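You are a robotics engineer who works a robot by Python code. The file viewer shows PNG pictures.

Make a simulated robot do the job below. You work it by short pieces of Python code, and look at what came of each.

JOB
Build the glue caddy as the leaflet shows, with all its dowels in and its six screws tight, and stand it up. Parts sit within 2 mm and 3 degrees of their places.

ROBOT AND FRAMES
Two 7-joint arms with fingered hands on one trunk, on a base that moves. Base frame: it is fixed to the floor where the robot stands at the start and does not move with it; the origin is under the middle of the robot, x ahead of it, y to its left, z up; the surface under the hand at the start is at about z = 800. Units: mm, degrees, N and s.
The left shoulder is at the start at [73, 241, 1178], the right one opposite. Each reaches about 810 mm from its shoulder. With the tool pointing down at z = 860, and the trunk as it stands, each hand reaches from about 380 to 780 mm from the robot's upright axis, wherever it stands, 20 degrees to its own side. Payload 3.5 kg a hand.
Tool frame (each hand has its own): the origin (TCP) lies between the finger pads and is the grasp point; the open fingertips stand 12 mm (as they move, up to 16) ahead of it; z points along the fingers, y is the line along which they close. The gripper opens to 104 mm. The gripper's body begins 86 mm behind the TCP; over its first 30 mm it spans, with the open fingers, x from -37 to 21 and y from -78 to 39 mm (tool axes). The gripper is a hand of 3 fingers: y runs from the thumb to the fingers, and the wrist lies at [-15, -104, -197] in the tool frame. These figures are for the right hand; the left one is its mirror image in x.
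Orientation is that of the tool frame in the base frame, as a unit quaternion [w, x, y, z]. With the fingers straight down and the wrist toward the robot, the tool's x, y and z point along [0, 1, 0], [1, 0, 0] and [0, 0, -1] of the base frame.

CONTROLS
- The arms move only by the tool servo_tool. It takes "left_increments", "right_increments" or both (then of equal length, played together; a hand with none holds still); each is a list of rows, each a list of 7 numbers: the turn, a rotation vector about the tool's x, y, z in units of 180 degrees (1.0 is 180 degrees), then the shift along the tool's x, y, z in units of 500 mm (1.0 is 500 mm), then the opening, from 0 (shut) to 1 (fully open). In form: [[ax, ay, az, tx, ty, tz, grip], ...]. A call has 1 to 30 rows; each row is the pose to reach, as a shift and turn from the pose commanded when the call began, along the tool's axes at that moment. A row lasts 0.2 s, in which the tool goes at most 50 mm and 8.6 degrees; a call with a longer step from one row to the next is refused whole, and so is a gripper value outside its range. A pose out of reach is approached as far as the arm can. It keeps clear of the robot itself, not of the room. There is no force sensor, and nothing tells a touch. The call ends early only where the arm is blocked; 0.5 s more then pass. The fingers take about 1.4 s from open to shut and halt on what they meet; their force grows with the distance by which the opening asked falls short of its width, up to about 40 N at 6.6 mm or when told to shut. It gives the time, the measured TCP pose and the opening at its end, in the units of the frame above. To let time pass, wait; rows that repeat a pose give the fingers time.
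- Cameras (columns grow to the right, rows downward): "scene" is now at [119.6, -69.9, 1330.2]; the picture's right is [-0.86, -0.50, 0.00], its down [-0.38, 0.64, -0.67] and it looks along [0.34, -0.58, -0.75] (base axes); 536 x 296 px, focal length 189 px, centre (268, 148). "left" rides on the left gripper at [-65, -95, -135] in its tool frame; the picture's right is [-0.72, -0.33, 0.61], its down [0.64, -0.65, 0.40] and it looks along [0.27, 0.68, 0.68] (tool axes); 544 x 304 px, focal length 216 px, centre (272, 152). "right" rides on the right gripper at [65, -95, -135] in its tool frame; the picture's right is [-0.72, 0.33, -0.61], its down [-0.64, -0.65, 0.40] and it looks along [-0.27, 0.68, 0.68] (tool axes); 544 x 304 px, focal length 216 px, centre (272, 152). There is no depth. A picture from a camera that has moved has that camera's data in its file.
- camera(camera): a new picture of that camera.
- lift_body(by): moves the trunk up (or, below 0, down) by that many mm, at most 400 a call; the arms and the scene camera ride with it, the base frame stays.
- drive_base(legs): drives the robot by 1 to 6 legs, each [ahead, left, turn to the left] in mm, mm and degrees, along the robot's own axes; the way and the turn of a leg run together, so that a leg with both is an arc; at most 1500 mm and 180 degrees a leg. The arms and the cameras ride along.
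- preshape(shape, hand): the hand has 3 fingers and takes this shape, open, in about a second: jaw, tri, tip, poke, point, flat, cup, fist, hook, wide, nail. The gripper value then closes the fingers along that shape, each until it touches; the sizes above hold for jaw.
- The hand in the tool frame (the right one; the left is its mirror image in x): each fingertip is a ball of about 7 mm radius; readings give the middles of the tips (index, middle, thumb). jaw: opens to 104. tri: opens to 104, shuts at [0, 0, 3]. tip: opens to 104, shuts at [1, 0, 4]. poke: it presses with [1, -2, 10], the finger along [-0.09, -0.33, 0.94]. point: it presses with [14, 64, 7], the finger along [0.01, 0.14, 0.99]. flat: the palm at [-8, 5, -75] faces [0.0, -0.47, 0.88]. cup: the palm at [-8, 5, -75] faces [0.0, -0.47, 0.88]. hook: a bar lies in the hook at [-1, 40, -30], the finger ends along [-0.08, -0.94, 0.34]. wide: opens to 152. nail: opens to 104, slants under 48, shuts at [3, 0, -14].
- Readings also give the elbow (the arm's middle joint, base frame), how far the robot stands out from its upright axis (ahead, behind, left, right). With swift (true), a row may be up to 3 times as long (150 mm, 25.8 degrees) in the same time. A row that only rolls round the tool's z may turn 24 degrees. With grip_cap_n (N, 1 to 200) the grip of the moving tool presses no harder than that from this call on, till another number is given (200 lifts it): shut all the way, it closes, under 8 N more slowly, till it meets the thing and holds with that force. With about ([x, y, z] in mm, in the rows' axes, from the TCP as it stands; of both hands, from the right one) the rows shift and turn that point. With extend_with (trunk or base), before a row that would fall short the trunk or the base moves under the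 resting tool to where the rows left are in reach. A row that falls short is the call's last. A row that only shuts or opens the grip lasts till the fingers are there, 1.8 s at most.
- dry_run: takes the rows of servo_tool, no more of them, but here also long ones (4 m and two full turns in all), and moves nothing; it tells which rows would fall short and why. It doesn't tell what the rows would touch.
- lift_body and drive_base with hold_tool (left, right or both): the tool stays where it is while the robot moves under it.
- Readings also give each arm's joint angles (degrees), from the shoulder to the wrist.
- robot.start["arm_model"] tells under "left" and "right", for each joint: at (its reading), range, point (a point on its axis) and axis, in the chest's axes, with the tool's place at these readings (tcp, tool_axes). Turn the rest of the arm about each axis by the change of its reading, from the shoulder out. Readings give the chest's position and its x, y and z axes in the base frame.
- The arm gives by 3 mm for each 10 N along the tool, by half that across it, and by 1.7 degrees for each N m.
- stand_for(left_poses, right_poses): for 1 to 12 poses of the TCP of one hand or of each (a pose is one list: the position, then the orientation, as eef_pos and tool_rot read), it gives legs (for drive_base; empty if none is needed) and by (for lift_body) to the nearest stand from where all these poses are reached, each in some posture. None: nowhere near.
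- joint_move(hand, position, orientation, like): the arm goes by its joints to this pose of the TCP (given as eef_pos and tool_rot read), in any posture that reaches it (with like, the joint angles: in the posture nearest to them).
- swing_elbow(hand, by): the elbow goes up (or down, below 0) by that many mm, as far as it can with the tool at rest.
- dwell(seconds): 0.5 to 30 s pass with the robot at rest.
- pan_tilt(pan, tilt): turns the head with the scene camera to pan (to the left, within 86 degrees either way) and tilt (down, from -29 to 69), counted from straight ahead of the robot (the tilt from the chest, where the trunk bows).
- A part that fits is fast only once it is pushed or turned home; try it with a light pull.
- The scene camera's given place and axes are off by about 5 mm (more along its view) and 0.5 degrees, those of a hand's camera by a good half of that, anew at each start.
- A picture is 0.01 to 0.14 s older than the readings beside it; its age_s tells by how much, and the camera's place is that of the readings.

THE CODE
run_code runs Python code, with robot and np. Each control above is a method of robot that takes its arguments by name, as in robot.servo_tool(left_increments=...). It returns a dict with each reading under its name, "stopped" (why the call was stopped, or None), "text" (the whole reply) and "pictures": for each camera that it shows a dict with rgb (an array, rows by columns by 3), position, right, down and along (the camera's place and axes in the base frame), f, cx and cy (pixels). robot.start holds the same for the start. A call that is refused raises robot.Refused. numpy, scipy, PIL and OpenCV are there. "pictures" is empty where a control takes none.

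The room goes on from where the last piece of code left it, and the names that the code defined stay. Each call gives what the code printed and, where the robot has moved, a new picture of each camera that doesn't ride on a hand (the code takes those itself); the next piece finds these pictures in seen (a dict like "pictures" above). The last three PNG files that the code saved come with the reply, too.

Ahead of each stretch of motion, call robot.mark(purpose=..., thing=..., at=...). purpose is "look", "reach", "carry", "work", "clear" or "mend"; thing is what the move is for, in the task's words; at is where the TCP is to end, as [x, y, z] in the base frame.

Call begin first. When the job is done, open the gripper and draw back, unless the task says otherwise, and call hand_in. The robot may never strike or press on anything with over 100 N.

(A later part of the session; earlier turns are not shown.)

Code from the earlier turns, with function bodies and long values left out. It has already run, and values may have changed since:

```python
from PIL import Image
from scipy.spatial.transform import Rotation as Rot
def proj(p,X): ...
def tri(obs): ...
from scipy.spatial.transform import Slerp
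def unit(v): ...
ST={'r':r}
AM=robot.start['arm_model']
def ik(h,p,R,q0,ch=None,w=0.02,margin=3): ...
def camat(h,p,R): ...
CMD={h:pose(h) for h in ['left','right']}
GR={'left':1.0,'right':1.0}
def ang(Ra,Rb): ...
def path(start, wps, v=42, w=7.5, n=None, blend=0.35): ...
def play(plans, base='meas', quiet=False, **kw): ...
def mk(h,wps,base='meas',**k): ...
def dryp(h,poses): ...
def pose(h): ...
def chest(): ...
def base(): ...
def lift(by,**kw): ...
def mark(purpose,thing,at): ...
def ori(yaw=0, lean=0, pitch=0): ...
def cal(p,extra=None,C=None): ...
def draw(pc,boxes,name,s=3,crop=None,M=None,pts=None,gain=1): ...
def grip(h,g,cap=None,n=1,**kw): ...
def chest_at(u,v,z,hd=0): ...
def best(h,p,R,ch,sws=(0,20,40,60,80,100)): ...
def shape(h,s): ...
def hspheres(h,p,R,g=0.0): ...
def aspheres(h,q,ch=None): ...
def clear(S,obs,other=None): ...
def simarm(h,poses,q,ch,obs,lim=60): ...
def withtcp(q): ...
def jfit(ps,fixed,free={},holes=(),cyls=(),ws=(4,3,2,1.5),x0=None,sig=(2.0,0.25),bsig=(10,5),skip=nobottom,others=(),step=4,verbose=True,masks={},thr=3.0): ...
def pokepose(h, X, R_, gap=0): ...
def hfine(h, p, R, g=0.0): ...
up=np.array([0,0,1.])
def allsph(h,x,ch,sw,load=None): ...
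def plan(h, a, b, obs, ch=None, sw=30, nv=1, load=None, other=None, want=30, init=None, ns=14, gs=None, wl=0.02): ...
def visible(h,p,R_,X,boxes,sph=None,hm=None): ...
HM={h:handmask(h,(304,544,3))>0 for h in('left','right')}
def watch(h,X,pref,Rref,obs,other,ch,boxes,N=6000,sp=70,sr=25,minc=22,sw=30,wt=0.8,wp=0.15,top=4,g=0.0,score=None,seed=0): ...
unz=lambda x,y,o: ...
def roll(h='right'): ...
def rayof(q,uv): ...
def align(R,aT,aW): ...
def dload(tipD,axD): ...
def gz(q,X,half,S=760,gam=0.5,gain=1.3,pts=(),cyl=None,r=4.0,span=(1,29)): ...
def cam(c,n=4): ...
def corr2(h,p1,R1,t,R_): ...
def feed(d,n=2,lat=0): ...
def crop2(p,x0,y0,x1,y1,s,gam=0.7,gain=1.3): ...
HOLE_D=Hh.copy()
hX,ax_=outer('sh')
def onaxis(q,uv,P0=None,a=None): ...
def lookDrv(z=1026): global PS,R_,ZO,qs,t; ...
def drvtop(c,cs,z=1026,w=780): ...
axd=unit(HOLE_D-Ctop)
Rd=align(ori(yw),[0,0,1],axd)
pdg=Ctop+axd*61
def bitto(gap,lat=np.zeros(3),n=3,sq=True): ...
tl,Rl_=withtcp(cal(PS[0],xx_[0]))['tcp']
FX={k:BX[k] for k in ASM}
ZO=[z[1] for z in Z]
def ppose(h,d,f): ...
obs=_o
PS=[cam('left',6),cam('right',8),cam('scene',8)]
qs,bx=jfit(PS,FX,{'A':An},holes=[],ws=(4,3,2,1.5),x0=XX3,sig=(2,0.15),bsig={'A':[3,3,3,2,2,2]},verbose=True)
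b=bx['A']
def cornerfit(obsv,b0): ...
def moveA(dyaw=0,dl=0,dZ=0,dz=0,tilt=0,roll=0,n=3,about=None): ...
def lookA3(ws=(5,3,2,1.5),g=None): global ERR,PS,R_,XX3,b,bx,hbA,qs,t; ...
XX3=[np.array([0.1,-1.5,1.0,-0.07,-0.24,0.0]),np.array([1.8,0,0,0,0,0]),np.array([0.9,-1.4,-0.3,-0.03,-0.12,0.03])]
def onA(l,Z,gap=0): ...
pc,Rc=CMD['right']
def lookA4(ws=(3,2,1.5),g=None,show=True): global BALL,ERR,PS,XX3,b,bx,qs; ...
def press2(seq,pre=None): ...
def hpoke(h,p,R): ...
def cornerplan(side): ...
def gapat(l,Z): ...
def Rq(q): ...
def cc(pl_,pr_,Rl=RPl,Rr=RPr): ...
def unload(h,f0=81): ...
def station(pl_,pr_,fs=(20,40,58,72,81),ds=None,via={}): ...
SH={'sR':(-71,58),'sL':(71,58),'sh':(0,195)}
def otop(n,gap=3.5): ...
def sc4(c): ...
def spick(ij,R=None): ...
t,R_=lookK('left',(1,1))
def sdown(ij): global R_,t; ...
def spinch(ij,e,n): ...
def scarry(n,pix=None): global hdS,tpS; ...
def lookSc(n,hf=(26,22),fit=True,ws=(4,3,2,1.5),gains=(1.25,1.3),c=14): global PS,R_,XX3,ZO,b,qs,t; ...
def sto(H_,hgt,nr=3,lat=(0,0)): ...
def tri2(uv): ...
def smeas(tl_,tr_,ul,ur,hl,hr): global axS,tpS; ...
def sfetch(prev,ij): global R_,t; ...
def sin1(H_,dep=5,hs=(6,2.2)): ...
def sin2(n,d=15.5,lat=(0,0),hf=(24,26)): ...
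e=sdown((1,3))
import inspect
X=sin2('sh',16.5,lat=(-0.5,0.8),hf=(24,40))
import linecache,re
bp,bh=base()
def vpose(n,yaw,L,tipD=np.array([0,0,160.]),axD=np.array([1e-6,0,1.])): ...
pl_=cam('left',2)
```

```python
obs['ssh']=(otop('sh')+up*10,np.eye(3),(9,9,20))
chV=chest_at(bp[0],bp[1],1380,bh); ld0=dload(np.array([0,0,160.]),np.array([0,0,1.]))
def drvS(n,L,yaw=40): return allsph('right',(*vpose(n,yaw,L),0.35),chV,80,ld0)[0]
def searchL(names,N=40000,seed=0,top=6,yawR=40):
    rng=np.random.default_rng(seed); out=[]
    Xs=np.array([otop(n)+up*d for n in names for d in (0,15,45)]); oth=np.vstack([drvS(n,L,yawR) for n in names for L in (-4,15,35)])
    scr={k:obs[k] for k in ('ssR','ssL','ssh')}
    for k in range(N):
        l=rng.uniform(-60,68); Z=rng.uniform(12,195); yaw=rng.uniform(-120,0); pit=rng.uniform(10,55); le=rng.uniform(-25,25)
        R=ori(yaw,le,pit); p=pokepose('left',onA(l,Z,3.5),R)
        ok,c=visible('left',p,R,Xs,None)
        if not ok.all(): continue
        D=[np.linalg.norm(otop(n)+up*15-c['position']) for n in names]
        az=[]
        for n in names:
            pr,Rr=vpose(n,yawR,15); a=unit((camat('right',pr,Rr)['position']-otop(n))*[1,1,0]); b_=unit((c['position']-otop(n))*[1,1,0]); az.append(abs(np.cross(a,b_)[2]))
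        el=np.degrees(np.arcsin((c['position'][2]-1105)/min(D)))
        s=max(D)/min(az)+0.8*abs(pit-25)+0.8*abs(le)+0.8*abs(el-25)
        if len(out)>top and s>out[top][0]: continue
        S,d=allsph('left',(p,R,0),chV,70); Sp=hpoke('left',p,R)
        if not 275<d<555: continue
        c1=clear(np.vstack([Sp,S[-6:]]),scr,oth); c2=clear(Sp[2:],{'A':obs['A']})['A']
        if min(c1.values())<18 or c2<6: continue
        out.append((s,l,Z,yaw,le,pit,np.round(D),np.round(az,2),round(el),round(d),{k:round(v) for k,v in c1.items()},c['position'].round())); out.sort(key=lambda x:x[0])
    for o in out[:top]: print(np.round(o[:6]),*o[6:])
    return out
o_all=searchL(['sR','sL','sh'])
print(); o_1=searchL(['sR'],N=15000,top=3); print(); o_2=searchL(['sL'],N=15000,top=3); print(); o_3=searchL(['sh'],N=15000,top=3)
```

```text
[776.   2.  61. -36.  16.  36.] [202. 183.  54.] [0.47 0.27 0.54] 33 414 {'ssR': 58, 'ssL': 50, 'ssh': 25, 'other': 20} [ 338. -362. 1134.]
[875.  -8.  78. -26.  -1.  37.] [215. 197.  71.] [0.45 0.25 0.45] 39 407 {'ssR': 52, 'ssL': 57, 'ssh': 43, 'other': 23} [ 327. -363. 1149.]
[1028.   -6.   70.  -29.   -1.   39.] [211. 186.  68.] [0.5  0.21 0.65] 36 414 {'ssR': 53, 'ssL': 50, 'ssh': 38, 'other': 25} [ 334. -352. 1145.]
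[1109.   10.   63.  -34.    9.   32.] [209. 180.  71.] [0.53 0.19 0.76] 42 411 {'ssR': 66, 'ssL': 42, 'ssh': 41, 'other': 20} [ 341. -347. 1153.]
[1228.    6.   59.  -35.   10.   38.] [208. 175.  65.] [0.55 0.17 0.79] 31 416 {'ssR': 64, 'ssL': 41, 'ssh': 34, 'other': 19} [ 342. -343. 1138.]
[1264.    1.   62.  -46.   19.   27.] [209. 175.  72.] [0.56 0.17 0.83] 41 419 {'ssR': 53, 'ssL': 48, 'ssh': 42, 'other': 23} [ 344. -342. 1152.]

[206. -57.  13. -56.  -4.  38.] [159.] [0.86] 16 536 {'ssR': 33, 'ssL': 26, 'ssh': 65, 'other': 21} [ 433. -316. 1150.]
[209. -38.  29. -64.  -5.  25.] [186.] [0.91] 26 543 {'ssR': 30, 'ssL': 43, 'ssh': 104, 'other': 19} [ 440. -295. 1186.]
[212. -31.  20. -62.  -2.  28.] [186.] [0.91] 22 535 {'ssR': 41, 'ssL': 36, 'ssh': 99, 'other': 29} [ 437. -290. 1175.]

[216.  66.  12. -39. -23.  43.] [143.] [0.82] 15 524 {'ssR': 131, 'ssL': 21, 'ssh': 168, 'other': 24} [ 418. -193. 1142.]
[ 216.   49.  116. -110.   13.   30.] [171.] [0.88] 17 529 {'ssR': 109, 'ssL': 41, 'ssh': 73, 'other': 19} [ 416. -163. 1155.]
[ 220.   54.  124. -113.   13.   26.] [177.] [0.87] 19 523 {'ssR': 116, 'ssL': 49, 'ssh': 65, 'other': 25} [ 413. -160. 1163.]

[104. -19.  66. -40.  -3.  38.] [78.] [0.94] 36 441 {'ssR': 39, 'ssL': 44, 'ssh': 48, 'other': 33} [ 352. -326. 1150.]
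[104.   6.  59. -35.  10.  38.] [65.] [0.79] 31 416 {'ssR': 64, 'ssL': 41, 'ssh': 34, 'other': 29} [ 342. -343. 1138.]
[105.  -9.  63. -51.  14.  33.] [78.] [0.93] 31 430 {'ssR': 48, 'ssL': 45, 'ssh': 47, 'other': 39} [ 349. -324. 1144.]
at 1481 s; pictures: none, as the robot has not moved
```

```python
for yr in (40,60):
    print('yawR',yr); o_12=searchL(['sR','sL'],N=30000,top=4,yawR=yr)
    print(' sR+sh'); o_13=searchL(['sR','sh'],N=20000,top=3,yawR=yr)
```

```text
yawR 40
[338.  68.  13. -45. -21.  33.] [275. 149.] [0.97 0.88] 26 534 {'ssR': 133, 'ssL': 25, 'ssh': 176, 'other': 27} [ 434. -188. 1171.]
[345.  66.  24. -48. -20.  11.] [264. 156.] [0.98 0.89] 51 545 {'ssR': 128, 'ssL': 21, 'ssh': 169, 'other': 19} [ 455. -216. 1227.]
[372.  66.  12. -39. -23.  43.] [270. 143.] [0.95 0.82] 15 524 {'ssR': 131, 'ssL': 21, 'ssh': 168, 'other': 24} [ 418. -193. 1142.]
[381.  67.  28. -49. -22.  48.] [290. 157.] [0.96 0.88] 8 549 {'ssR': 128, 'ssL': 18, 'ssh': 167, 'other': 19} [ 421. -169. 1126.]
 sR+sh
[ 242.  -54.  153. -113.    3.   25.] [207. 137.] [0.89 0.9 ] 33 552 {'ssR': 75, 'ssL': 64, 'ssh': 41, 'other': 21} [ 419. -276. 1179.]
[ 251.  -42.  133. -116.   11.   26.] [215. 150.] [0.93 0.9 ] 24 551 {'ssR': 68, 'ssL': 55, 'ssh': 50, 'other': 22} [ 429. -256. 1166.]
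[ 253.  -40.  144. -110.    4.   31.] [221. 147.] [0.91 0.93] 22 550 {'ssR': 73, 'ssL': 46, 'ssh': 43, 'other': 21} [ 418. -253. 1161.]
yawR 60
[303.  68.  13. -45. -21.  33.] [275. 149.] [1.   0.99] 26 534 {'ssR': 133, 'ssL': 25, 'ssh': 176, 'other': 27} [ 434. -188. 1171.]
[315.  66.  24. -48. -20.  11.] [264. 156.] [0.99 0.99] 51 545 {'ssR': 128, 'ssL': 21, 'ssh': 169, 'other': 19} [ 455. -216. 1227.]
[321.  66.  12. -39. -23.  43.] [270. 143.] [1.   0.96] 15 524 {'ssR': 131, 'ssL': 21, 'ssh': 168, 'other': 24} [ 418. -193. 1142.]
[344.  67.  28. -49. -22.  48.] [290. 157.] [1.   0.99] 8 549 {'ssR': 128, 'ssL': 18, 'ssh': 167, 'other': 19} [ 421. -169. 1126.]
 sR+sh
[256.  -7.  65. -47.   0.  39.] [221.  95.] [0.9  0.99] 24 446 {'ssR': 51, 'ssL': 34, 'ssh': 65, 'other': 50} [ 355. -301. 1144.]
[256.  -5.  70. -52.  -1.  32.] [226. 112.] [0.93 0.96] 33 454 {'ssR': 52, 'ssL': 35, 'ssh': 83, 'other': 47} [ 364. -291. 1165.]
[262.   4.  69. -55.   0.  22.] [229. 128.] [0.94 0.93] 41 461 {'ssR': 54, 'ssL': 33, 'ssh': 92, 'other': 44} [ 373. -288. 1189.]
at 1481 s; pictures: none, as the robot has not moved
```

```python
RLp=ori(-50,0,35); pLp=pokepose('left',onA(-6,67,3.5),RLp)
Xs_=np.array([otop(n)+up*d for n in ('sR','sh') for d in (0,15,45)]); ok,c=visible('left',pLp,RLp,Xs_,None); print(ok,proj(c,Xs_).round(),c['position'].round())
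for yr in (40,55): print(yr,[clear(np.vstack([hpoke('left',pLp,RLp),allsph('left',(pLp,RLp,0),chV,70)[0][-6:]]),{},np.vstack([drvS(n,L,yr) for L in (-4,15,35)])) for n in ('sh','sR')])
hovL=(pLp+up*24,RLp,0.2)
PL=mk('left',[(np.array([420,-383,1137.]),Slerp([0,1],Rot.from_matrix([CMD['left'][1],RLp]))(0.35).as_matrix(),0.2),hovL],'cmd')
ql=simarm('left',PL,np.array(ST['r']['left_joint angles']),chest(),obs); print([round(min(clear(hfine('left',x[0]-x[1][:,2]*12,x[1],x[2]),obs).values())) for x in PL]); dryp('left',PL)
print('left at high chest',ik('left',pLp,RLp,ql,chV,margin=1), best('left',pLp,RLp,chV)[:3])
a=(*CMD['right'],0.0); preR=(np.array([675,-667,1070.]),ori(10),0.0); print(ang(a[1],preR[1]))
WR=plan('right',a,preR,obs,want=30,sw=80,init=[(np.array([610,-585,1085.]),Slerp([0,1],Rot.from_matrix([a[1],preR[1]]))(0.5).as_matrix(),0.0)],ns=14)
PR=mk('right',WR,'cmd'); qr=simarm('right',PR,np.array(ST['r']['right_joint angles']),chest(),obs); dryp('right',PR)
print([round(allsph('right',(np.array([675,-667,z]),ori(10),0.3),chest(),80)[1]) for z in (1070,965)])
```

```text
[ True  True  True  True  True  True] [[311. 154.]
 [301. 143.]
 [281. 122.]
 [508. 138.]
 [485. 107.]
 [435.  36.]] [ 360. -296. 1155.]
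40 [{'other': np.float64(56.13394188853776)}, {'other': np.float64(48.38394729970248)}]
55 [{'other': np.float64(56.13395562756)}, {'other': np.float64(48.38394960364859)}]
 n 5 err 0.0 jm 25 [ 77.  32. -49. 111.  58. -54.  20.] sw 57 elbow [ 280.   -1. 1079.] {'R2': (53, 4), 'H': (57, 2), 'A': (18, 4), 'ssL': (34, 4), 'ssh': (22, 0)}
[18, 36, 35, 28, 24]
every row is in reach
left fingertips at the last pose, as now bent (base frame): [[333.0, -542.0, 1143.0], [332.0, -503.0, 1159.0], [324.0, -512.0, 1124.0]]
left at high chest (array([ 52.13,  30.59, -63.9 ,  90.6 ,  51.57, -19.99,   3.93]), np.float64(0.013438578292009394)) [(53, 80, array([ 65.,  34., -83.,  91.,  30., -12.,  38.])), (52, 60, array([ 50.,  29., -60.,  91.,  53., -22.,  -0.])), (44, 40, array([ 38.,  21., -41.,  91.,  56., -34., -19.]))]
60.645179595469266
via [([610.0, -585.0, 1085.0], 0)] viol 0.0
 n 10 err 0.0 jm 25 [ 115.   26. -108.   39.  106.  -58.    2.] sw 105 elbow [ 298. -730. 1235.] {'red': (48, 9)}
every row is in reach
right fingertips at the last pose, as now bent (base frame): [[380.0, -868.0, 1067.0], [373.0, -879.0, 1117.0], [377.0, -864.0, 1111.0]]
[566, 557]
at 1481 s; pictures: scene
```

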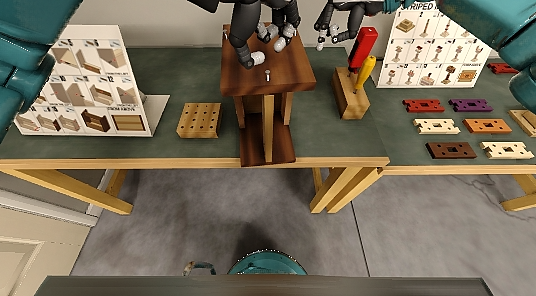

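```python
RLp=ori(-51,0,30); pLp=pokepose('left',onA(-6,68,3.5),RLp); hovL=(pLp+up*26,RLp,0.2)
ok,c=visible('left',pLp,RLp,Xs_,None); print(ok,c['position'].round()); assert ok.all()
PL=mk('left',[(np.array([420,-383,1137.]),Slerp([0,1],Rot.from_matrix([CMD['left'][1],RLp]))(0.35).as_matrix(),0.2),hovL],'cmd',n=8)
cl=[round(min(clear(hfine('left',x[0]-x[1][:,2]*12,x[1],x[2]),obs).values())) for x in PL]; print(cl); assert min(cl)>12
mark('reach','screwdriver',[675,-667,965])
r=play({'left':PL,'right':PR},'cmd'); print('short' in r['text'])
shape('right','jaw'); shape('left','poke'); GR['left']=0
lookDrv()
```

```text
[ True  True  True  True  True  True] [ 364. -298. 1169.]
[16, 23, 35, 40, 37, 33, 30, 28]
left p [ 507.79 -374.14 1124.5 ] z [ 0.31 -0.39 -0.87] y [ 0.55 -0.67  0.5 ] open 21.0 cmd-meas [-1.11 -0.28  0.97] 0.5 q [79.5, 29.7, -48.6, 107.1, 62.3, -59.8, 16.9]
right p [ 672.91 -669.5  1072.3 ] z [ 0. -0. -1.] y [0.98 0.17 0.  ] open 0.3 cmd-meas [ 2.09  2.5  -2.3 ] 0.19 q [115.5, 26.9, -106.5, 41.1, 104.2, -58.1, 3.2]
t 1483.2 stopped None
False
jaw 95.6 [[5.0, 52.9, 3.7], [-10.7, 54.5, 5.0], [1.0, -56.2, 1.9]]
poke 0.0 [[-1.2, 7.0, 4.5], [8.6, -3.2, -41.7], [-10.4, 0.1, -39.7]]
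scene [-0.02  0.34 -0.07 -0.06  0.02  0.02] [(43, 0.1), 0, 0]
right [ 0.05  0.56 -0.92 -0.07 -0.01  0.01] [(67, 0.08), 0, 0]
cmd-true [ 3.6  0.7 -1.9]
at 1487 s; pictures: scene, a.png
```

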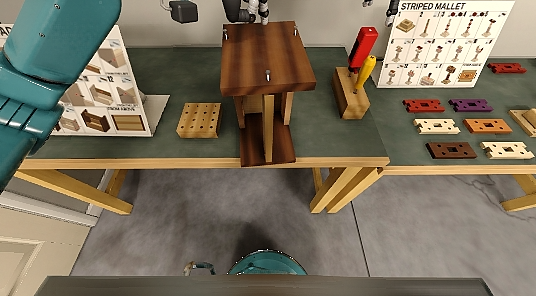

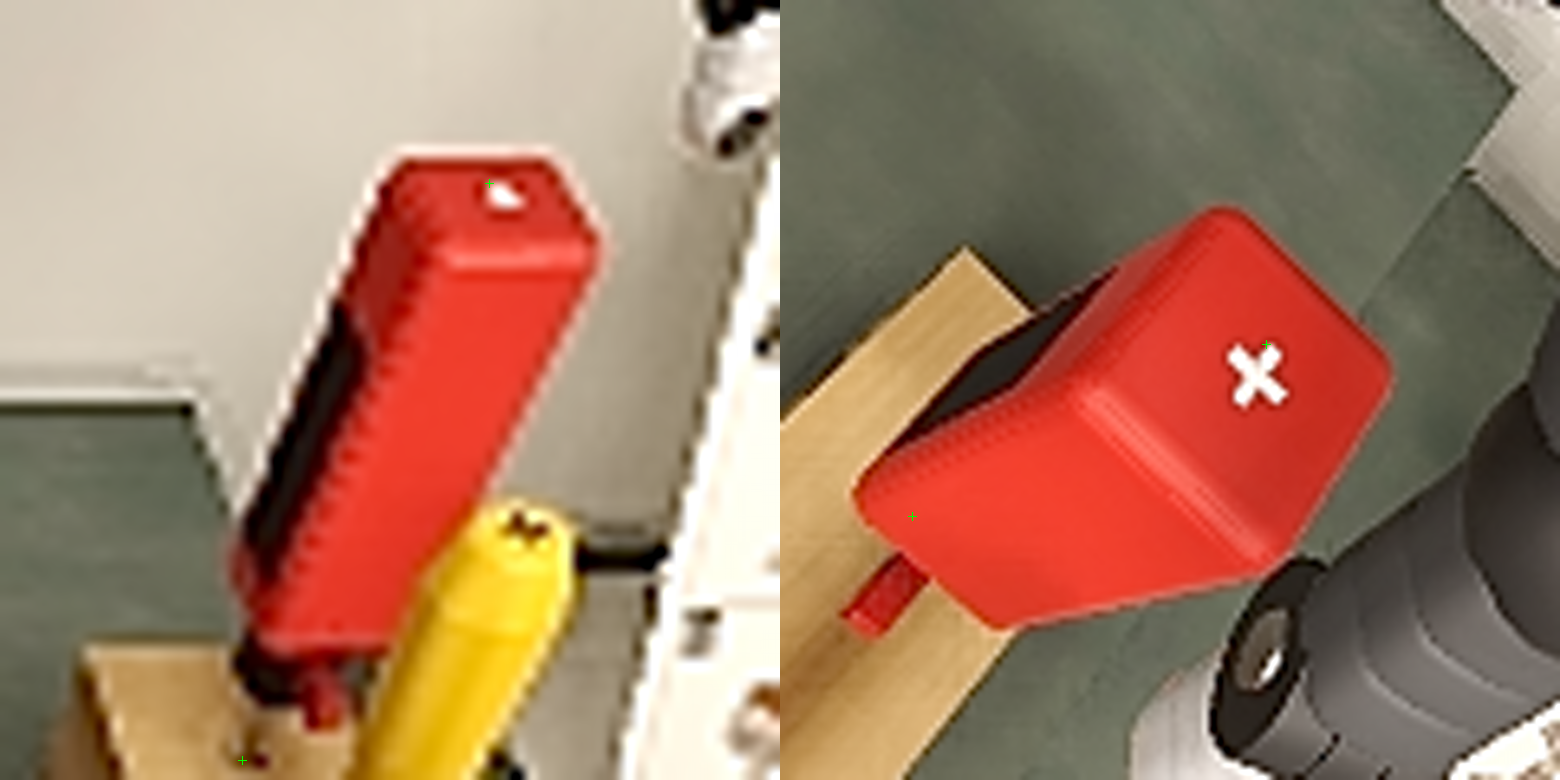

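```python
Ctop,yw=drvtop((1257,375),[(1225,203),(1398,372),(1275,572),(1075,395)])
X,e=tri([(qs[0],*unz(503,195,ZO[0])),(qs[1],*unz(1257-780,375,ZO[1]))]); print(X,e)
axd=unit(HOLE_D-Ctop); Rd=align(ori(yw),[0,0,1],axd); pdg=Ctop+axd*61
pc,Rc=corr2('right',pdg,Rd,t,R_); print(pdg,pc,axd)
PR=mk('right',[(pc-axd*70,Rc,0.75),(pc,Rc,0.66)],'cmd',n=6); dryp('right',PR)
```

```text
top [ 670.3 -669.3 1026. ] [[687.8, -649.1], [689.5, -687.8], [652.3, -689.3], [650.0, -651.6]]
yaws [2.5 2.3 3.5 3.7] [np.float64(38.7), np.float64(37.3), np.float64(37.8), np.float64(37.9)]
Traceback (most recent call last):
  File "code954", line 2, in <module>
    X,e=tri([(qs[0],*unz(503,195,ZO[0])),(qs[1],*unz(1257-780,375,ZO[1]))]); print(X,e)
        ~~~^^^^^^^^^^^^^^^^^^^^^^^^^^^^^^^^^^^^^^^^^^^^^^^^^^^^^^^^^^^^^^^^
  File "code2", line 14, in tri
    d=ray(p,u,v);M=np.eye(3)-np.outer(d,d);A+=M;b+=M@p['position']
TypeError: 'numpy.ndarray' object is not callable
at 1487 s; pictures: none, as the robot has not moved
```

```python
src=''.join(linecache.cache['code2'][2]); m_=re.search(r'def ray\(.*?(?=\ndef )',src,re.S); print(m_.group(0)); exec(m_.group(0))
X,e=tri([(qs[0],*unz(503,195,ZO[0])),(qs[1],*unz(1257-780,375,ZO[1]))]); print(X,e)
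axd=unit(HOLE_D-Ctop); Rd=align(ori(yw),[0,0,1],axd); pdg=Ctop+axd*61
pc,Rc=corr2('right',pdg,Rd,t,R_); print(pdg,pc,axd)
PR=mk('right',[(pc-axd*70,Rc,0.75),(pc,Rc,0.66)],'cmd',n=6); dryp('right',PR)
```

```text
[ 670.41 -669.59 1025.6 ] [array([-0.1, -0. ]), array([0.1, 0.2])]
[ 672.06 -668.62  965.03] [ 675.67 -667.95  963.15] [ 0.03  0.01 -1.  ]
every row is in reach
right fingertips at the last pose, as now bent (base frame): [[438.0, -882.0, 960.0], [436.0, -899.0, 960.0], [328.0, -851.0, 959.0]]
at 1489 s; pictures: scene
```

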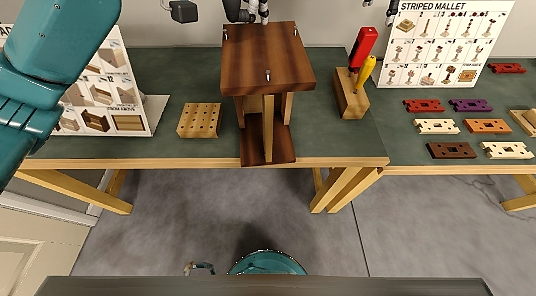

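```python
pc=pc+np.array([-0.8,-1.0,1.0])
PR=mk('right',[(pc-axd*70,Rc,0.75),(pc,Rc,0.66)],'cmd',n=6)
r=play({'right':PR},'cmd'); print('short' in r['text'])
print((pose('right')[0]-pdg).round(1))
p=cam('right',4); Image.fromarray(crop2(p,0,0,544,304,2,0.8,1.1)).save('a.png')
```

```text
right p [ 674.17 -671.04  964.9 ] z [ 0.03  0.01 -1.  ] y [1.   0.05 0.04] open 67.8 cmd-meas [ 0.7   2.1  -0.75] 0.48 q [108.8, 30.8, -114.9, 53.0, 94.8, -42.4, 23.1]
t 1492.5 stopped None
False
[ 2.1 -2.4 -0.1]
at 1493 s; pictures: scene, a.png
```

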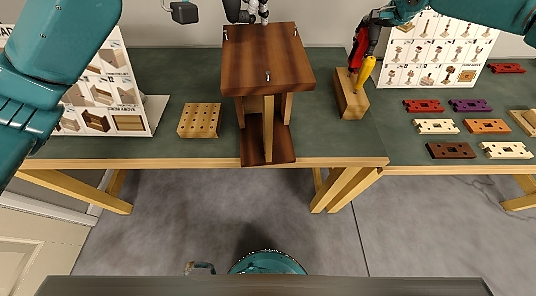

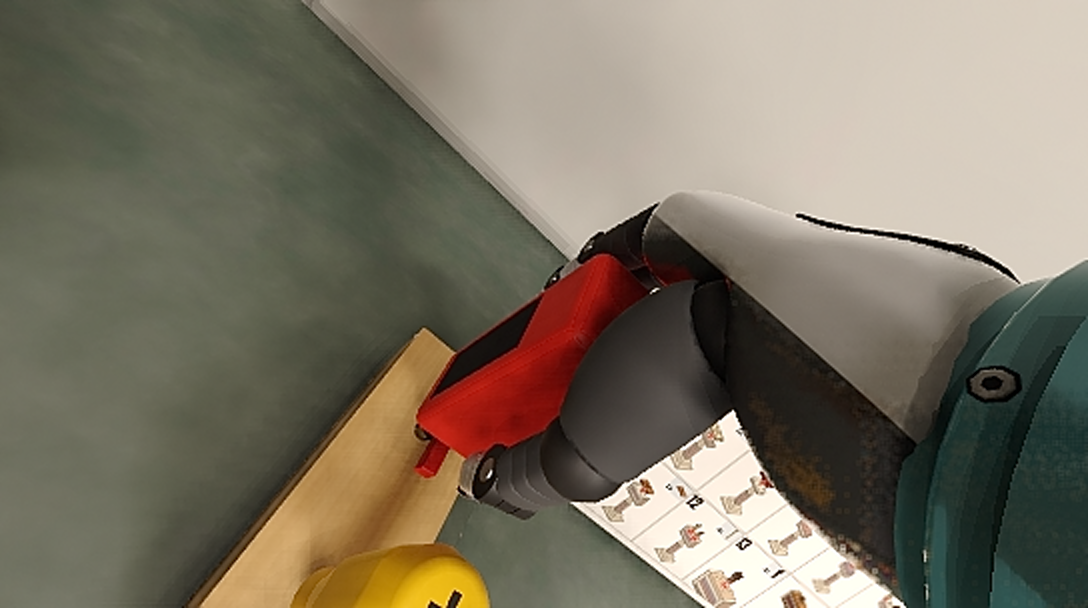

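```python
r=grip('right',0.0,cap=40); print(roll(),(CMD['right'][0]-pose('right')[0]).round(1))
tipD=np.array([0.,-1.,160.]); axD=np.array([0,0,1.]); ld=dload(tipD,axD); RED=obs.pop('red')
pr,Rr=CMD['right']
lc=lambda P,oth=None:[round(min(clear(np.c_[x[0]+ld[:,:3]@x[1].T,ld[:,3]],obs,oth).values())) for x in P]
endA=(np.array([618,-580,1092.]),ori(25),0.0)
PA=[(pr-axd*d,Rr,0.0) for d in(8,28,55,80)]+path((pr-axd*80,Rr,0.0),[(pr-axd*108+[-3,12,0],Rr,0.0),endA])
print(lc(PA),[x[0].round().tolist() for x in PA]); q_=simarm('right',PA,np.array(ST['r']['right_joint angles']),chest(),obs); dryp('right',PA)
print(round(allsph('right',(endA[0]+up*212,endA[1],0.3),chV,80)[1]))
p=cam('right',4); Image.fromarray(crop2(p,0,0,544,304,2,0.8,1.1)).save('a.png')
```

```text
right p [ 674.28 -671.32  965.2 ] z [ 0.03  0.01 -1.  ] y [1.   0.05 0.03] open 29.1 cmd-meas [ 0.59  2.38 -1.05] 0.52 q [108.8, 30.8, -114.8, 53.0, 94.9, -42.4, 23.0]
t 1494.7 stopped None
tips [[8.5, 22.6, 4.2], [-11.6, 24.4, 3.8], [0.5, -26.2, 3.2]]
2.3633068008414235 [ 0.6  2.4 -1. ]
[-38, -37, -13, 12, 31, 43, 41, 54, 63] [[675.0, -669.0, 972.0], [674.0, -669.0, 992.0], [673.0, -670.0, 1019.0], [673.0, -670.0, 1044.0], [670.0, -662.0, 1063.0], [657.0, -640.0, 1077.0], [641.0, -615.0, 1083.0], [625.0, -591.0, 1089.0], [618.0, -580.0, 1092.0]]
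 n 9 err 0.0 jm 33 [ 121.   32. -106.   65.  104.  -57.    7.] sw 103 elbow [ 278. -757. 1260.] {'yellow': (23, 0)}
every row is in reach
right fingertips at the last pose, as now bent (base frame): [[384.0, -757.0, 1088.0], [386.0, -776.0, 1088.0], [335.0, -768.0, 1089.0]]
560
at 1495 s; pictures: scene, a.png
```

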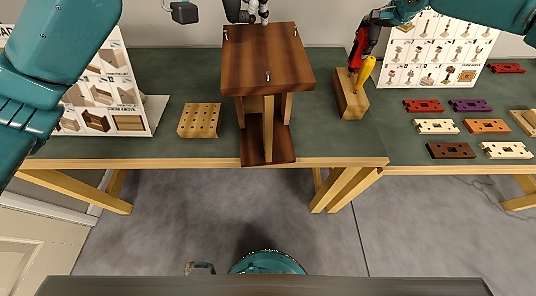

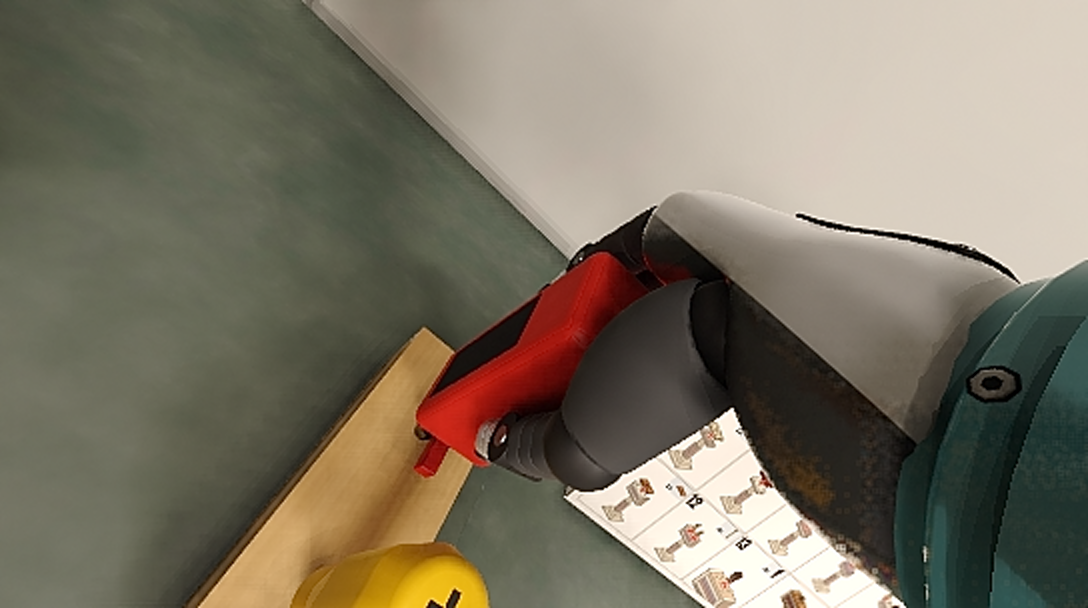

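```python
endA=(np.array([592,-558,1092.]),ori(25),0.0)
PA=[(pr-axd*d,Rr,0.0) for d in(8,28,55,80)]+path((pr-axd*80,Rr,0.0),[(pr-axd*108+[-3,12,0],Rr,0.0),endA]); print(lc(PA))
mark('carry','screwdriver',vpose('sh',40,25)[0])
r=play({'right':PA},'cmd'); print('short' in r['text'],ST['r']['right_fingertips'])
cR,cL=CMD['right'],CMD['left']
r=lift(212,hold_tool='left'); print(r['text'][:200]); print(pose('right')[0]-cR[0],pose('left')[0]-cL[0],ST['r']['right_joint angles'],ST['r']['left_joint angles'])
```

```text
[-38, -37, -13, 12, 31, 38, 42, 68, 82]
right p [ 589.98 -560.26 1093.2 ] z [ 0.   -0.01 -1.  ] y [0.91 0.42 0.  ] open 27.0 cmd-meas [ 2.02  2.26 -1.2 ] 0.42 q [124.3, 34.2, -108.6, 76.2, 100.5, -55.6, 16.9]
t 1497.0 stopped None
False [[8.3, 22.9, 5.2], [-9.6, 23.8, 3.9], [0.9, -27.5, 3.5]]
chest [ -41.88 -381.29 1379.4 ] pitch 1.8 [-475.0, 279.0] stopped None
t: 1500.9
left_eef_pos: [334.5, -535.0, 1124.4]
left_tool_rot: [0.255, 0.955, 0.147, 0.035]
left_opening: 0.0
left_shape: poke
left_fingertips: [[-1.9, 0.3, 2.9], [8.7, -4.5, -47.0], [-5.8, -2.4, -41.
[ -0.74  -1.43 212.5 ] [ 1.27  0.14 -1.07] [92.4, 23.5, -61.6, 56.7, 70.6, -77.1, 4.5] [53.9, 28.9, -60.2, 90.6, 57.9, -31.4, -0.3]
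at 1501 s; pictures: scene
```

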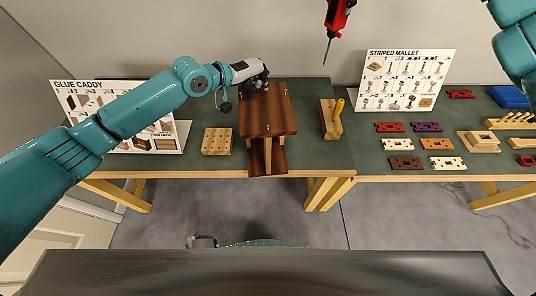

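```python
ax_=-up; HA=np.array([-up,[1,0,0],[0,1,0]]).T
pD,RDv=vpose('sh',40,34,tipD)
PR=mk('right',[(pD+[25,-20,5],RDv,0.0),(pD,RDv,0.0)],'cmd'); q_=simarm('right',PR,np.array(ST['r']['right_joint angles']),chest(),obs); othL=np.vstack([hpoke('left',*pose('left')),aspheres('left',np.array(ST['r']['left_joint angles']),chest())]); print(lc(PR,othL)); assert min(lc(PR,othL))>10
pl0=CMD['left'][0]; hdL=unit(RLp[:,1]*[1,1,0]); n=len(PR)
zs=np.interp(np.arange(1,n+1)/n,[0,0.45,0.7,1],[pl0[2]-pLp[2],6,0.5,-5.5])
PL=[(pLp+up*z+(pl0-pLp)*[1,1,0]*max(0,z)/26,RLp,0) for z in zs]
r=play({'right':PR,'left':PL},'cmd'); print('short' in r['text'],ST['r']['right_fingertips'])
def lookV(n,hf=(30,16),c=18,fit=True,gains=(1.25,1.3),gam=0.75,S=784,nf=12):
    global qs,PS,ZO,t,R_,XX3,b,hX,tl
    PS=[cam('left',nf),cam('right',nf),cam('scene',6)]
    if fit: qs,bx=jfit(PS,FX,{'A':b},holes=[],ws=(4,3,2,1.5),x0=XX3,sig=(2,0.15),bsig={'A':[0.3,0.3,2,1,1,0.1]},verbose=False); XX3=[q['x'] for q in qs]; b=bx['A']
    else: qs=[dict(withtcp(cal(p,x)),x=x) for p,x in zip(PS,XX3)]
    t,R_=qs[1]['tcp']; tl=qs[0]['tcp'][0]; hX=b[0]+b[1]@[SH[n][0],SH[n][1]-105,9]
    print('gaps',[round(float(gapat(*SH[k])),1) for k in SH],'tip-hole',(t+R_@tipD-hX).round(1),'cmd-true',(CMD['right'][0]-t).round(1))
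    Z=[gz(q,hX+up*c,k,S=S,gam=gam,gain=g_,pts=[hX,hX+up*14.5,t+R_@tipD]) for q,k,g_ in zip(qs,hf,gains)]; ZO=[z[1] for z in Z]
    Image.fromarray(np.hstack([z[0] for z in Z])).save('a.png')
lookV('sh',hf=(70,24),c=25); print(XX3)
Image.fromarray(np.vstack([draw(p,{**FX,'A':b},None,2,gain=1.1,pts=[hX,t+R_@tipD]) for p in qs[:2]])).save('b.png')
```

```text
n 8 err 0.0 jm 28 [ 87.  22. -64. 109.  68. -87.  42.] sw 71 elbow [ 266. -713. 1367.] {}
[112, 81, 55, 46, 40, 38, 17, 11]
right p [ 380.11 -384.15 1283.7 ] z [ 0.  0. -1.] y [0.76 0.65 0.  ] open 27.2 cmd-meas [-0.52  1.28 -0.  ] 0.19 q [85.5, 22.0, -62.8, 109.9, 66.8, -88.2, 41.3]
left p [ 506.43 -374.25 1096.5 ] z [ 0.32 -0.39 -0.86] y [ 0.54 -0.67  0.5 ] open 0.0 cmd-meas [ 0.25 -0.18 -2.53] 0.28 q [51.5, 28.4, -61.4, 88.3, 57.8, -27.3, -3.0]
t 1503.2 stopped None
False [[5.3, 22.5, 4.2], [-11.1, 23.3, 4.0], [-3.2, -26.4, 3.1]]
gaps [2.6, 2.5, 2.7] tip-hole [ 1.2 -1.3 33.8] cmd-true [-0.9  0.7  1. ]
[array([-1.76,  0.71,  1.14,  0.02, -0.04,  0.02]), array([ 0.2 , -0.73,  1.11,  0.01,  0.18, -0.02]), array([-0.23, -0.36,  1.22,  0.09, -0.03, -0.  ])]
at 1503 s; pictures: scene, a.png, b.png
```

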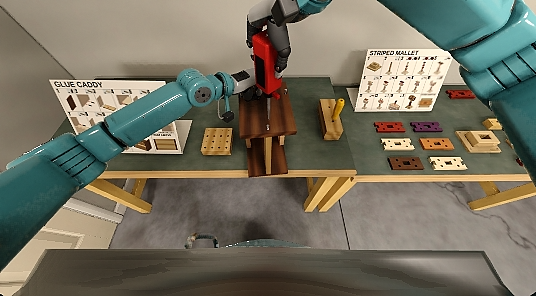

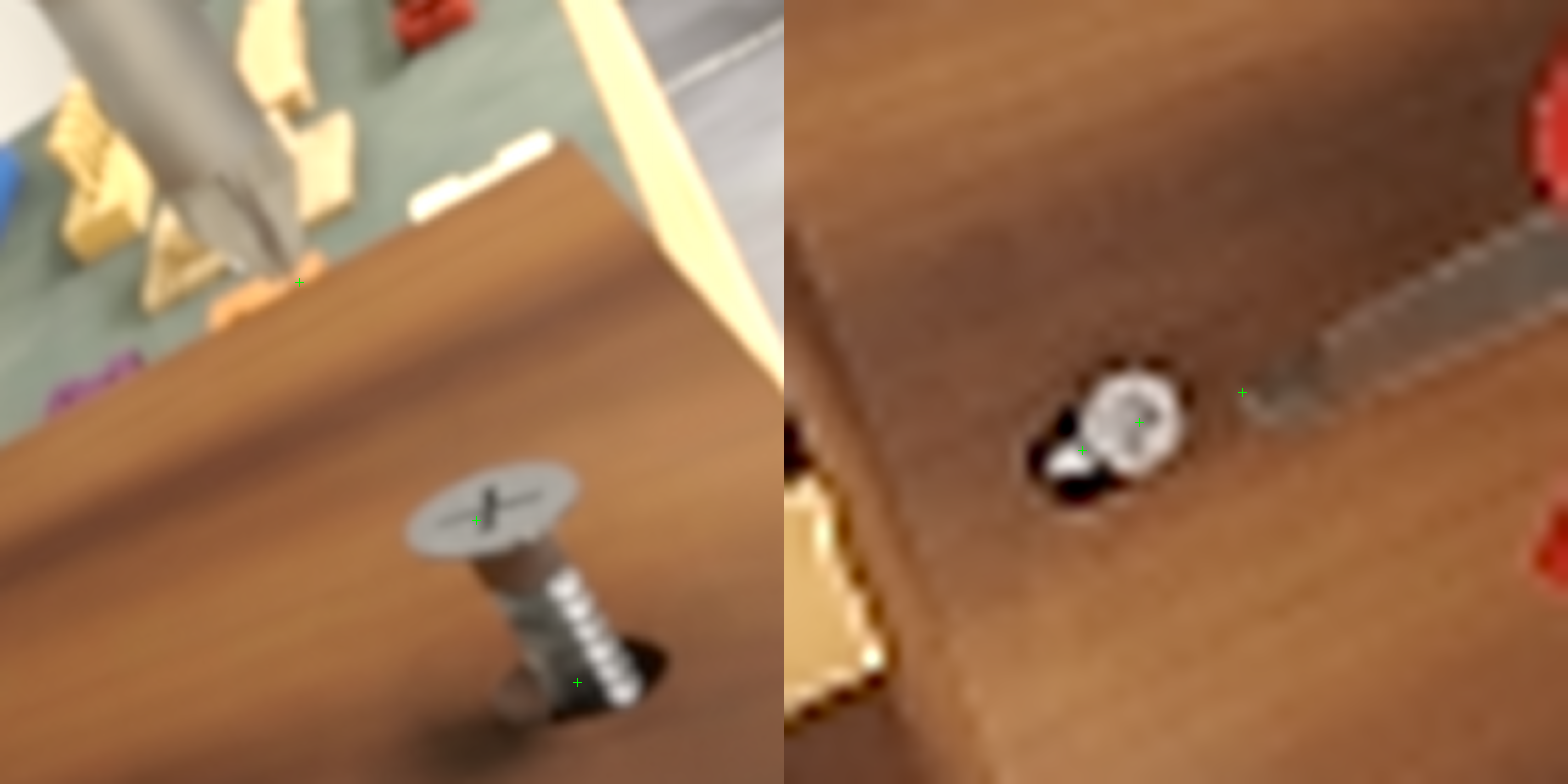

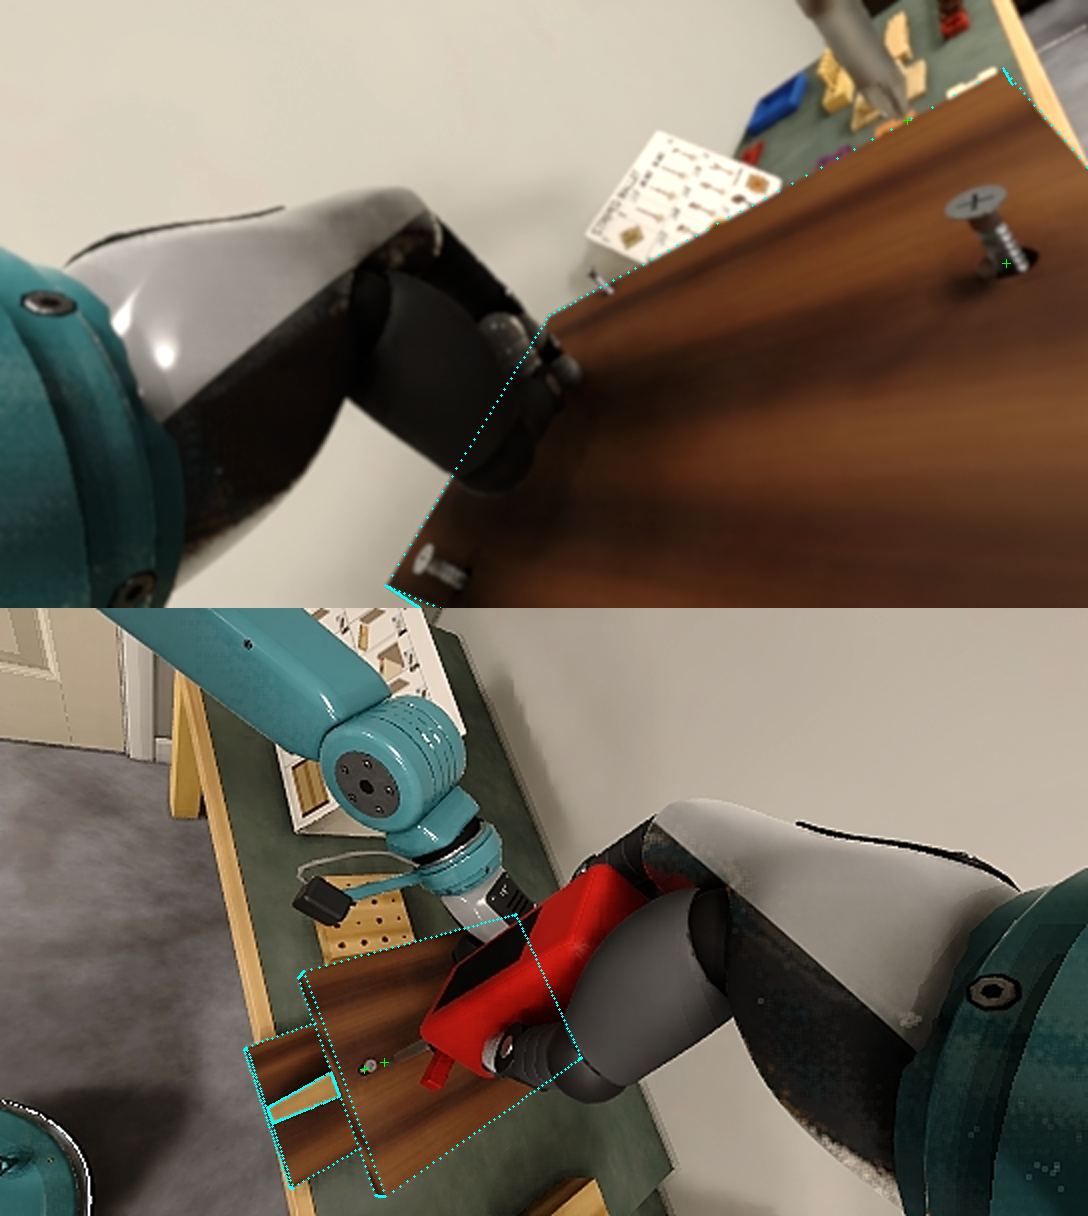

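```python
def tV(a,b_,w=784): return tri2([unz(*a,ZO[0]),unz(b_[0]-w,b_[1],ZO[1])])
def lineV(l,r,w=784):
    pl=[]
    for q,Z_,pp_,o in((qs[0],ZO[0],l,0),(qs[1],ZO[1],r,w)):
        ry=[unit(rayof(q,unz(p[0]-o,p[1],Z_))) for p in pp_]; pl.append((unit(np.cross(*ry)),q['position']))
    N=np.array([p[0] for p in pl]); d=unit(np.cross(*N)); d*=np.sign(d@ax_)
    P=np.linalg.lstsq(np.vstack([N,d]),[*[n@c for n,c in pl],d@(hX-ax_*30)],rcond=None)[0]
    tip=P+d*onaxis(qs[0],unz(*l[1],ZO[0]),P,d)[0]
    print('dir',d.round(3),'tip-hole',(tip-hX).round(1),'tool',(R_.T@(tip-t)).round(1),(R_.T@d).round(3)); return tip,d
Xh=tV((491,508),(1134,422)); print('head-hole',(Xh-hX).round(1),Xh.round(1))
print(tri([(qs[0],*unz(491,508,ZO[0])),(qs[1],*unz(1134-784,422,ZO[1]))]))
tp_,d_=lineV([(118,0),(281,273)],[(1568,255),(1262,400)])
print('hole',(tV((582,680),(1075,460))-hX).round(1))
Image.fromarray(np.hstack([gz(qs[0],hX+up*50,60,S=784,gam=0.75,gain=1.2,pts=[t+R_@(tipD-axD*s) for s in (0,15,30,45)])[0],gz(qs[1],hX+up*60,22,S=784,gam=0.65,gain=1.5,pts=[t+R_@(tipD-axD*s) for s in (0,15,30,45,60)])[0]])).save('a.png')
```

```text
head-hole [-0.8  0.1 15.1] [ 378.3 -382.5 1103.9]
(array([ 378.34, -382.49, 1103.95]), [array([-0.5,  0.1]), array([-0.1,  0. ])])
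dir [ 0.02 -0.   -1.  ] tip-hole [ 1.9 -2.4 34.4] tool [ -1.3  -1.2 159.4] [-0.01  0.01  1.  ]
hole [-0.3 -0.6 -0.5]
at 1503 s; pictures: a.png
```

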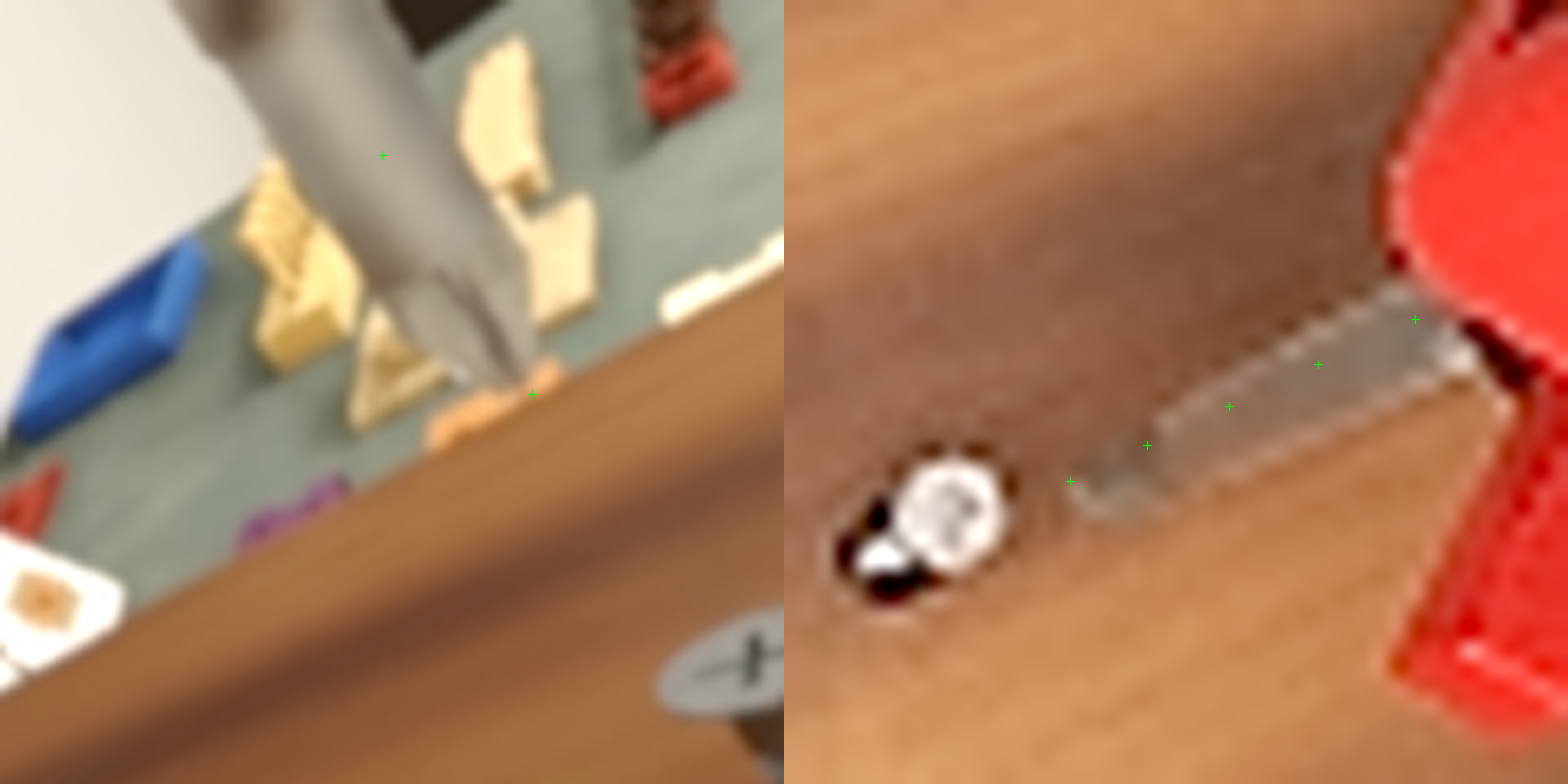

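```python
tipD=np.array([-1.3,-1.2,159.4]); axD=unit(np.array([-0.008,0.005,1.0]))
mark('work','screw',vpose('sh',40,-4,tipD)[0])
bitto(3)
lookV('sh',hf=(50,16),c=20,fit=False)
```

```text
move [16.4 -0.6  2.3]
right p [ 379.58 -380.38 1267.2 ] z [-0.01  0.   -1.  ] y [ 0.77  0.64 -0.01] open 27.3 cmd-meas [-0.62 -0.15  0.14] 0.15 q [83.7, 22.0, -63.8, 110.2, 65.5, -87.1, 41.6]
t 1504.3 stopped None
[-0.1 -0.6 -0.2] [[5.3, 22.5, 4.2], [-10.6, 23.7, 3.9], [-1.6, -25.9, 3.3]]
gaps [2.6, 2.5, 2.7] tip-hole [-0.4  1.2 17.8] cmd-true [-1.3 -0.6  1.3]
at 1504 s; pictures: scene, a.png
```

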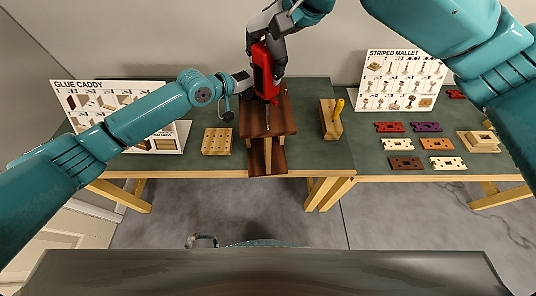

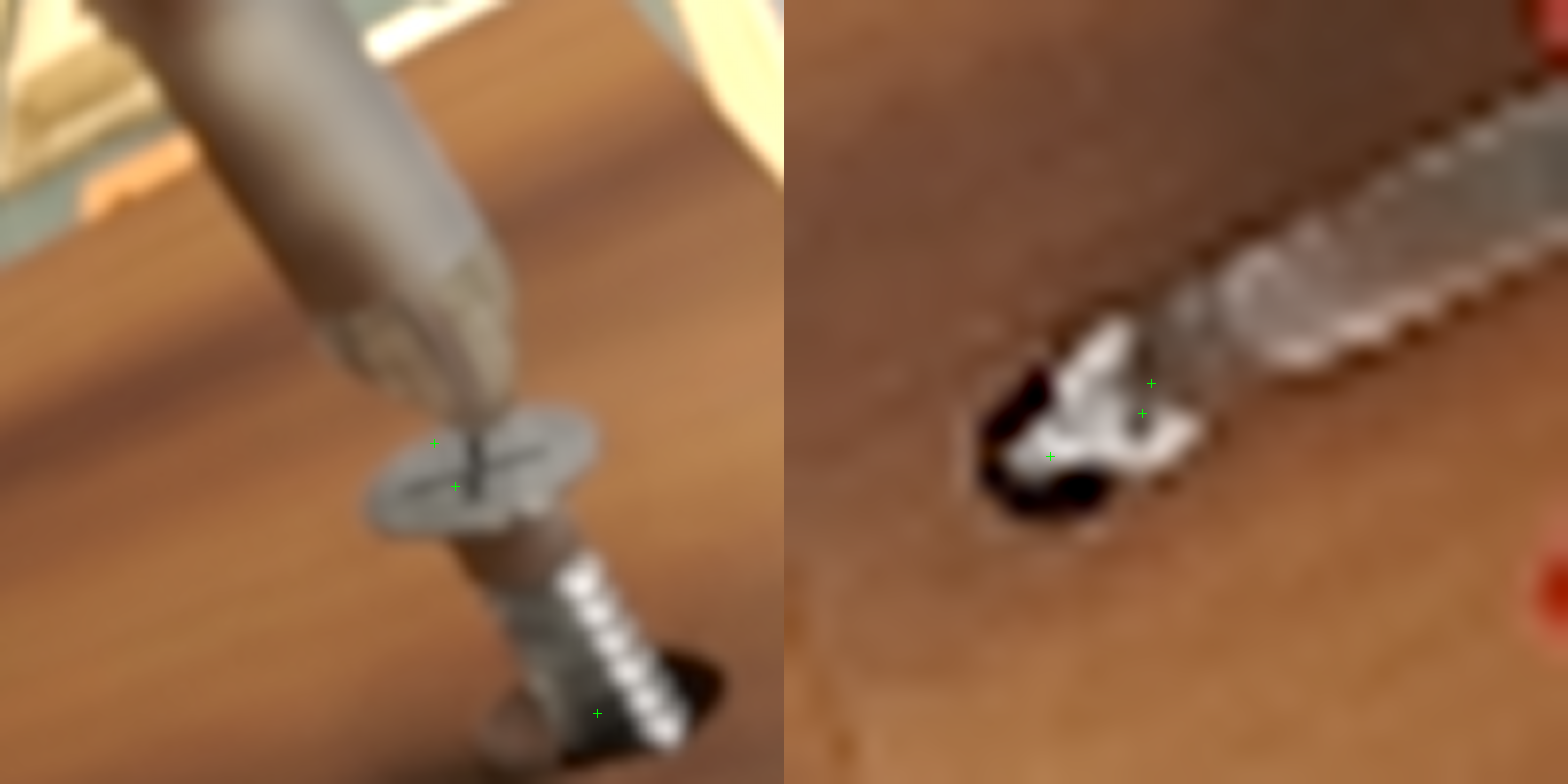

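```python
tp_,d_=lineV([(215,0),(490,420)],[(1568,165),(1150,366)])
print('head',(tV((481,471),(1128,402))-hX).round(1),(Xh-hX).round(1),'tip-head',(tp_-Xh).round(1))
print(proj(qs[1],np.array([Xh])), unz(1128-784,402,ZO[1]))
```

```text
dir [-0.02 -0.   -1.  ] tip-hole [-2.3  1.8 18.3] tool [  0.4  -2.3 158.9] [ 0.   -0.01  1.  ]
head [-1.   0.8 15.4] [-0.8  0.1 15.1] tip-head [-1.6  1.7  3.2]
[[191.68 228.41]] (191.5612244897959, 227.92857142857142)
at 1504 s; pictures: none, as the robot has not moved
```

```python
m0=pose('right')[0].copy(); l0=pose('left')[0].copy()
feed(2.6,n=2,lat=np.array([1.4,-1.3,0])); print(ST['r']['right_fingertips'])
lookV('sh',hf=(44,16),c=18,fit=False)
```

```text
t 1505.1 adv [ 3.2 -0.8 -2.9] defl [-0.7  1.6  1.4] twist [-0.13  0.03 -0.09] roll 4
[[4.4, 22.5, 3.7], [-10.6, 24.0, 3.2], [0.0, -27.0, 2.7]]
gaps [2.6, 2.5, 2.7] tip-hole [-0.1 -0.3 15.7] cmd-true [-0.1 -0.2  0.8]
at 1505 s; pictures: scene, a.png
```

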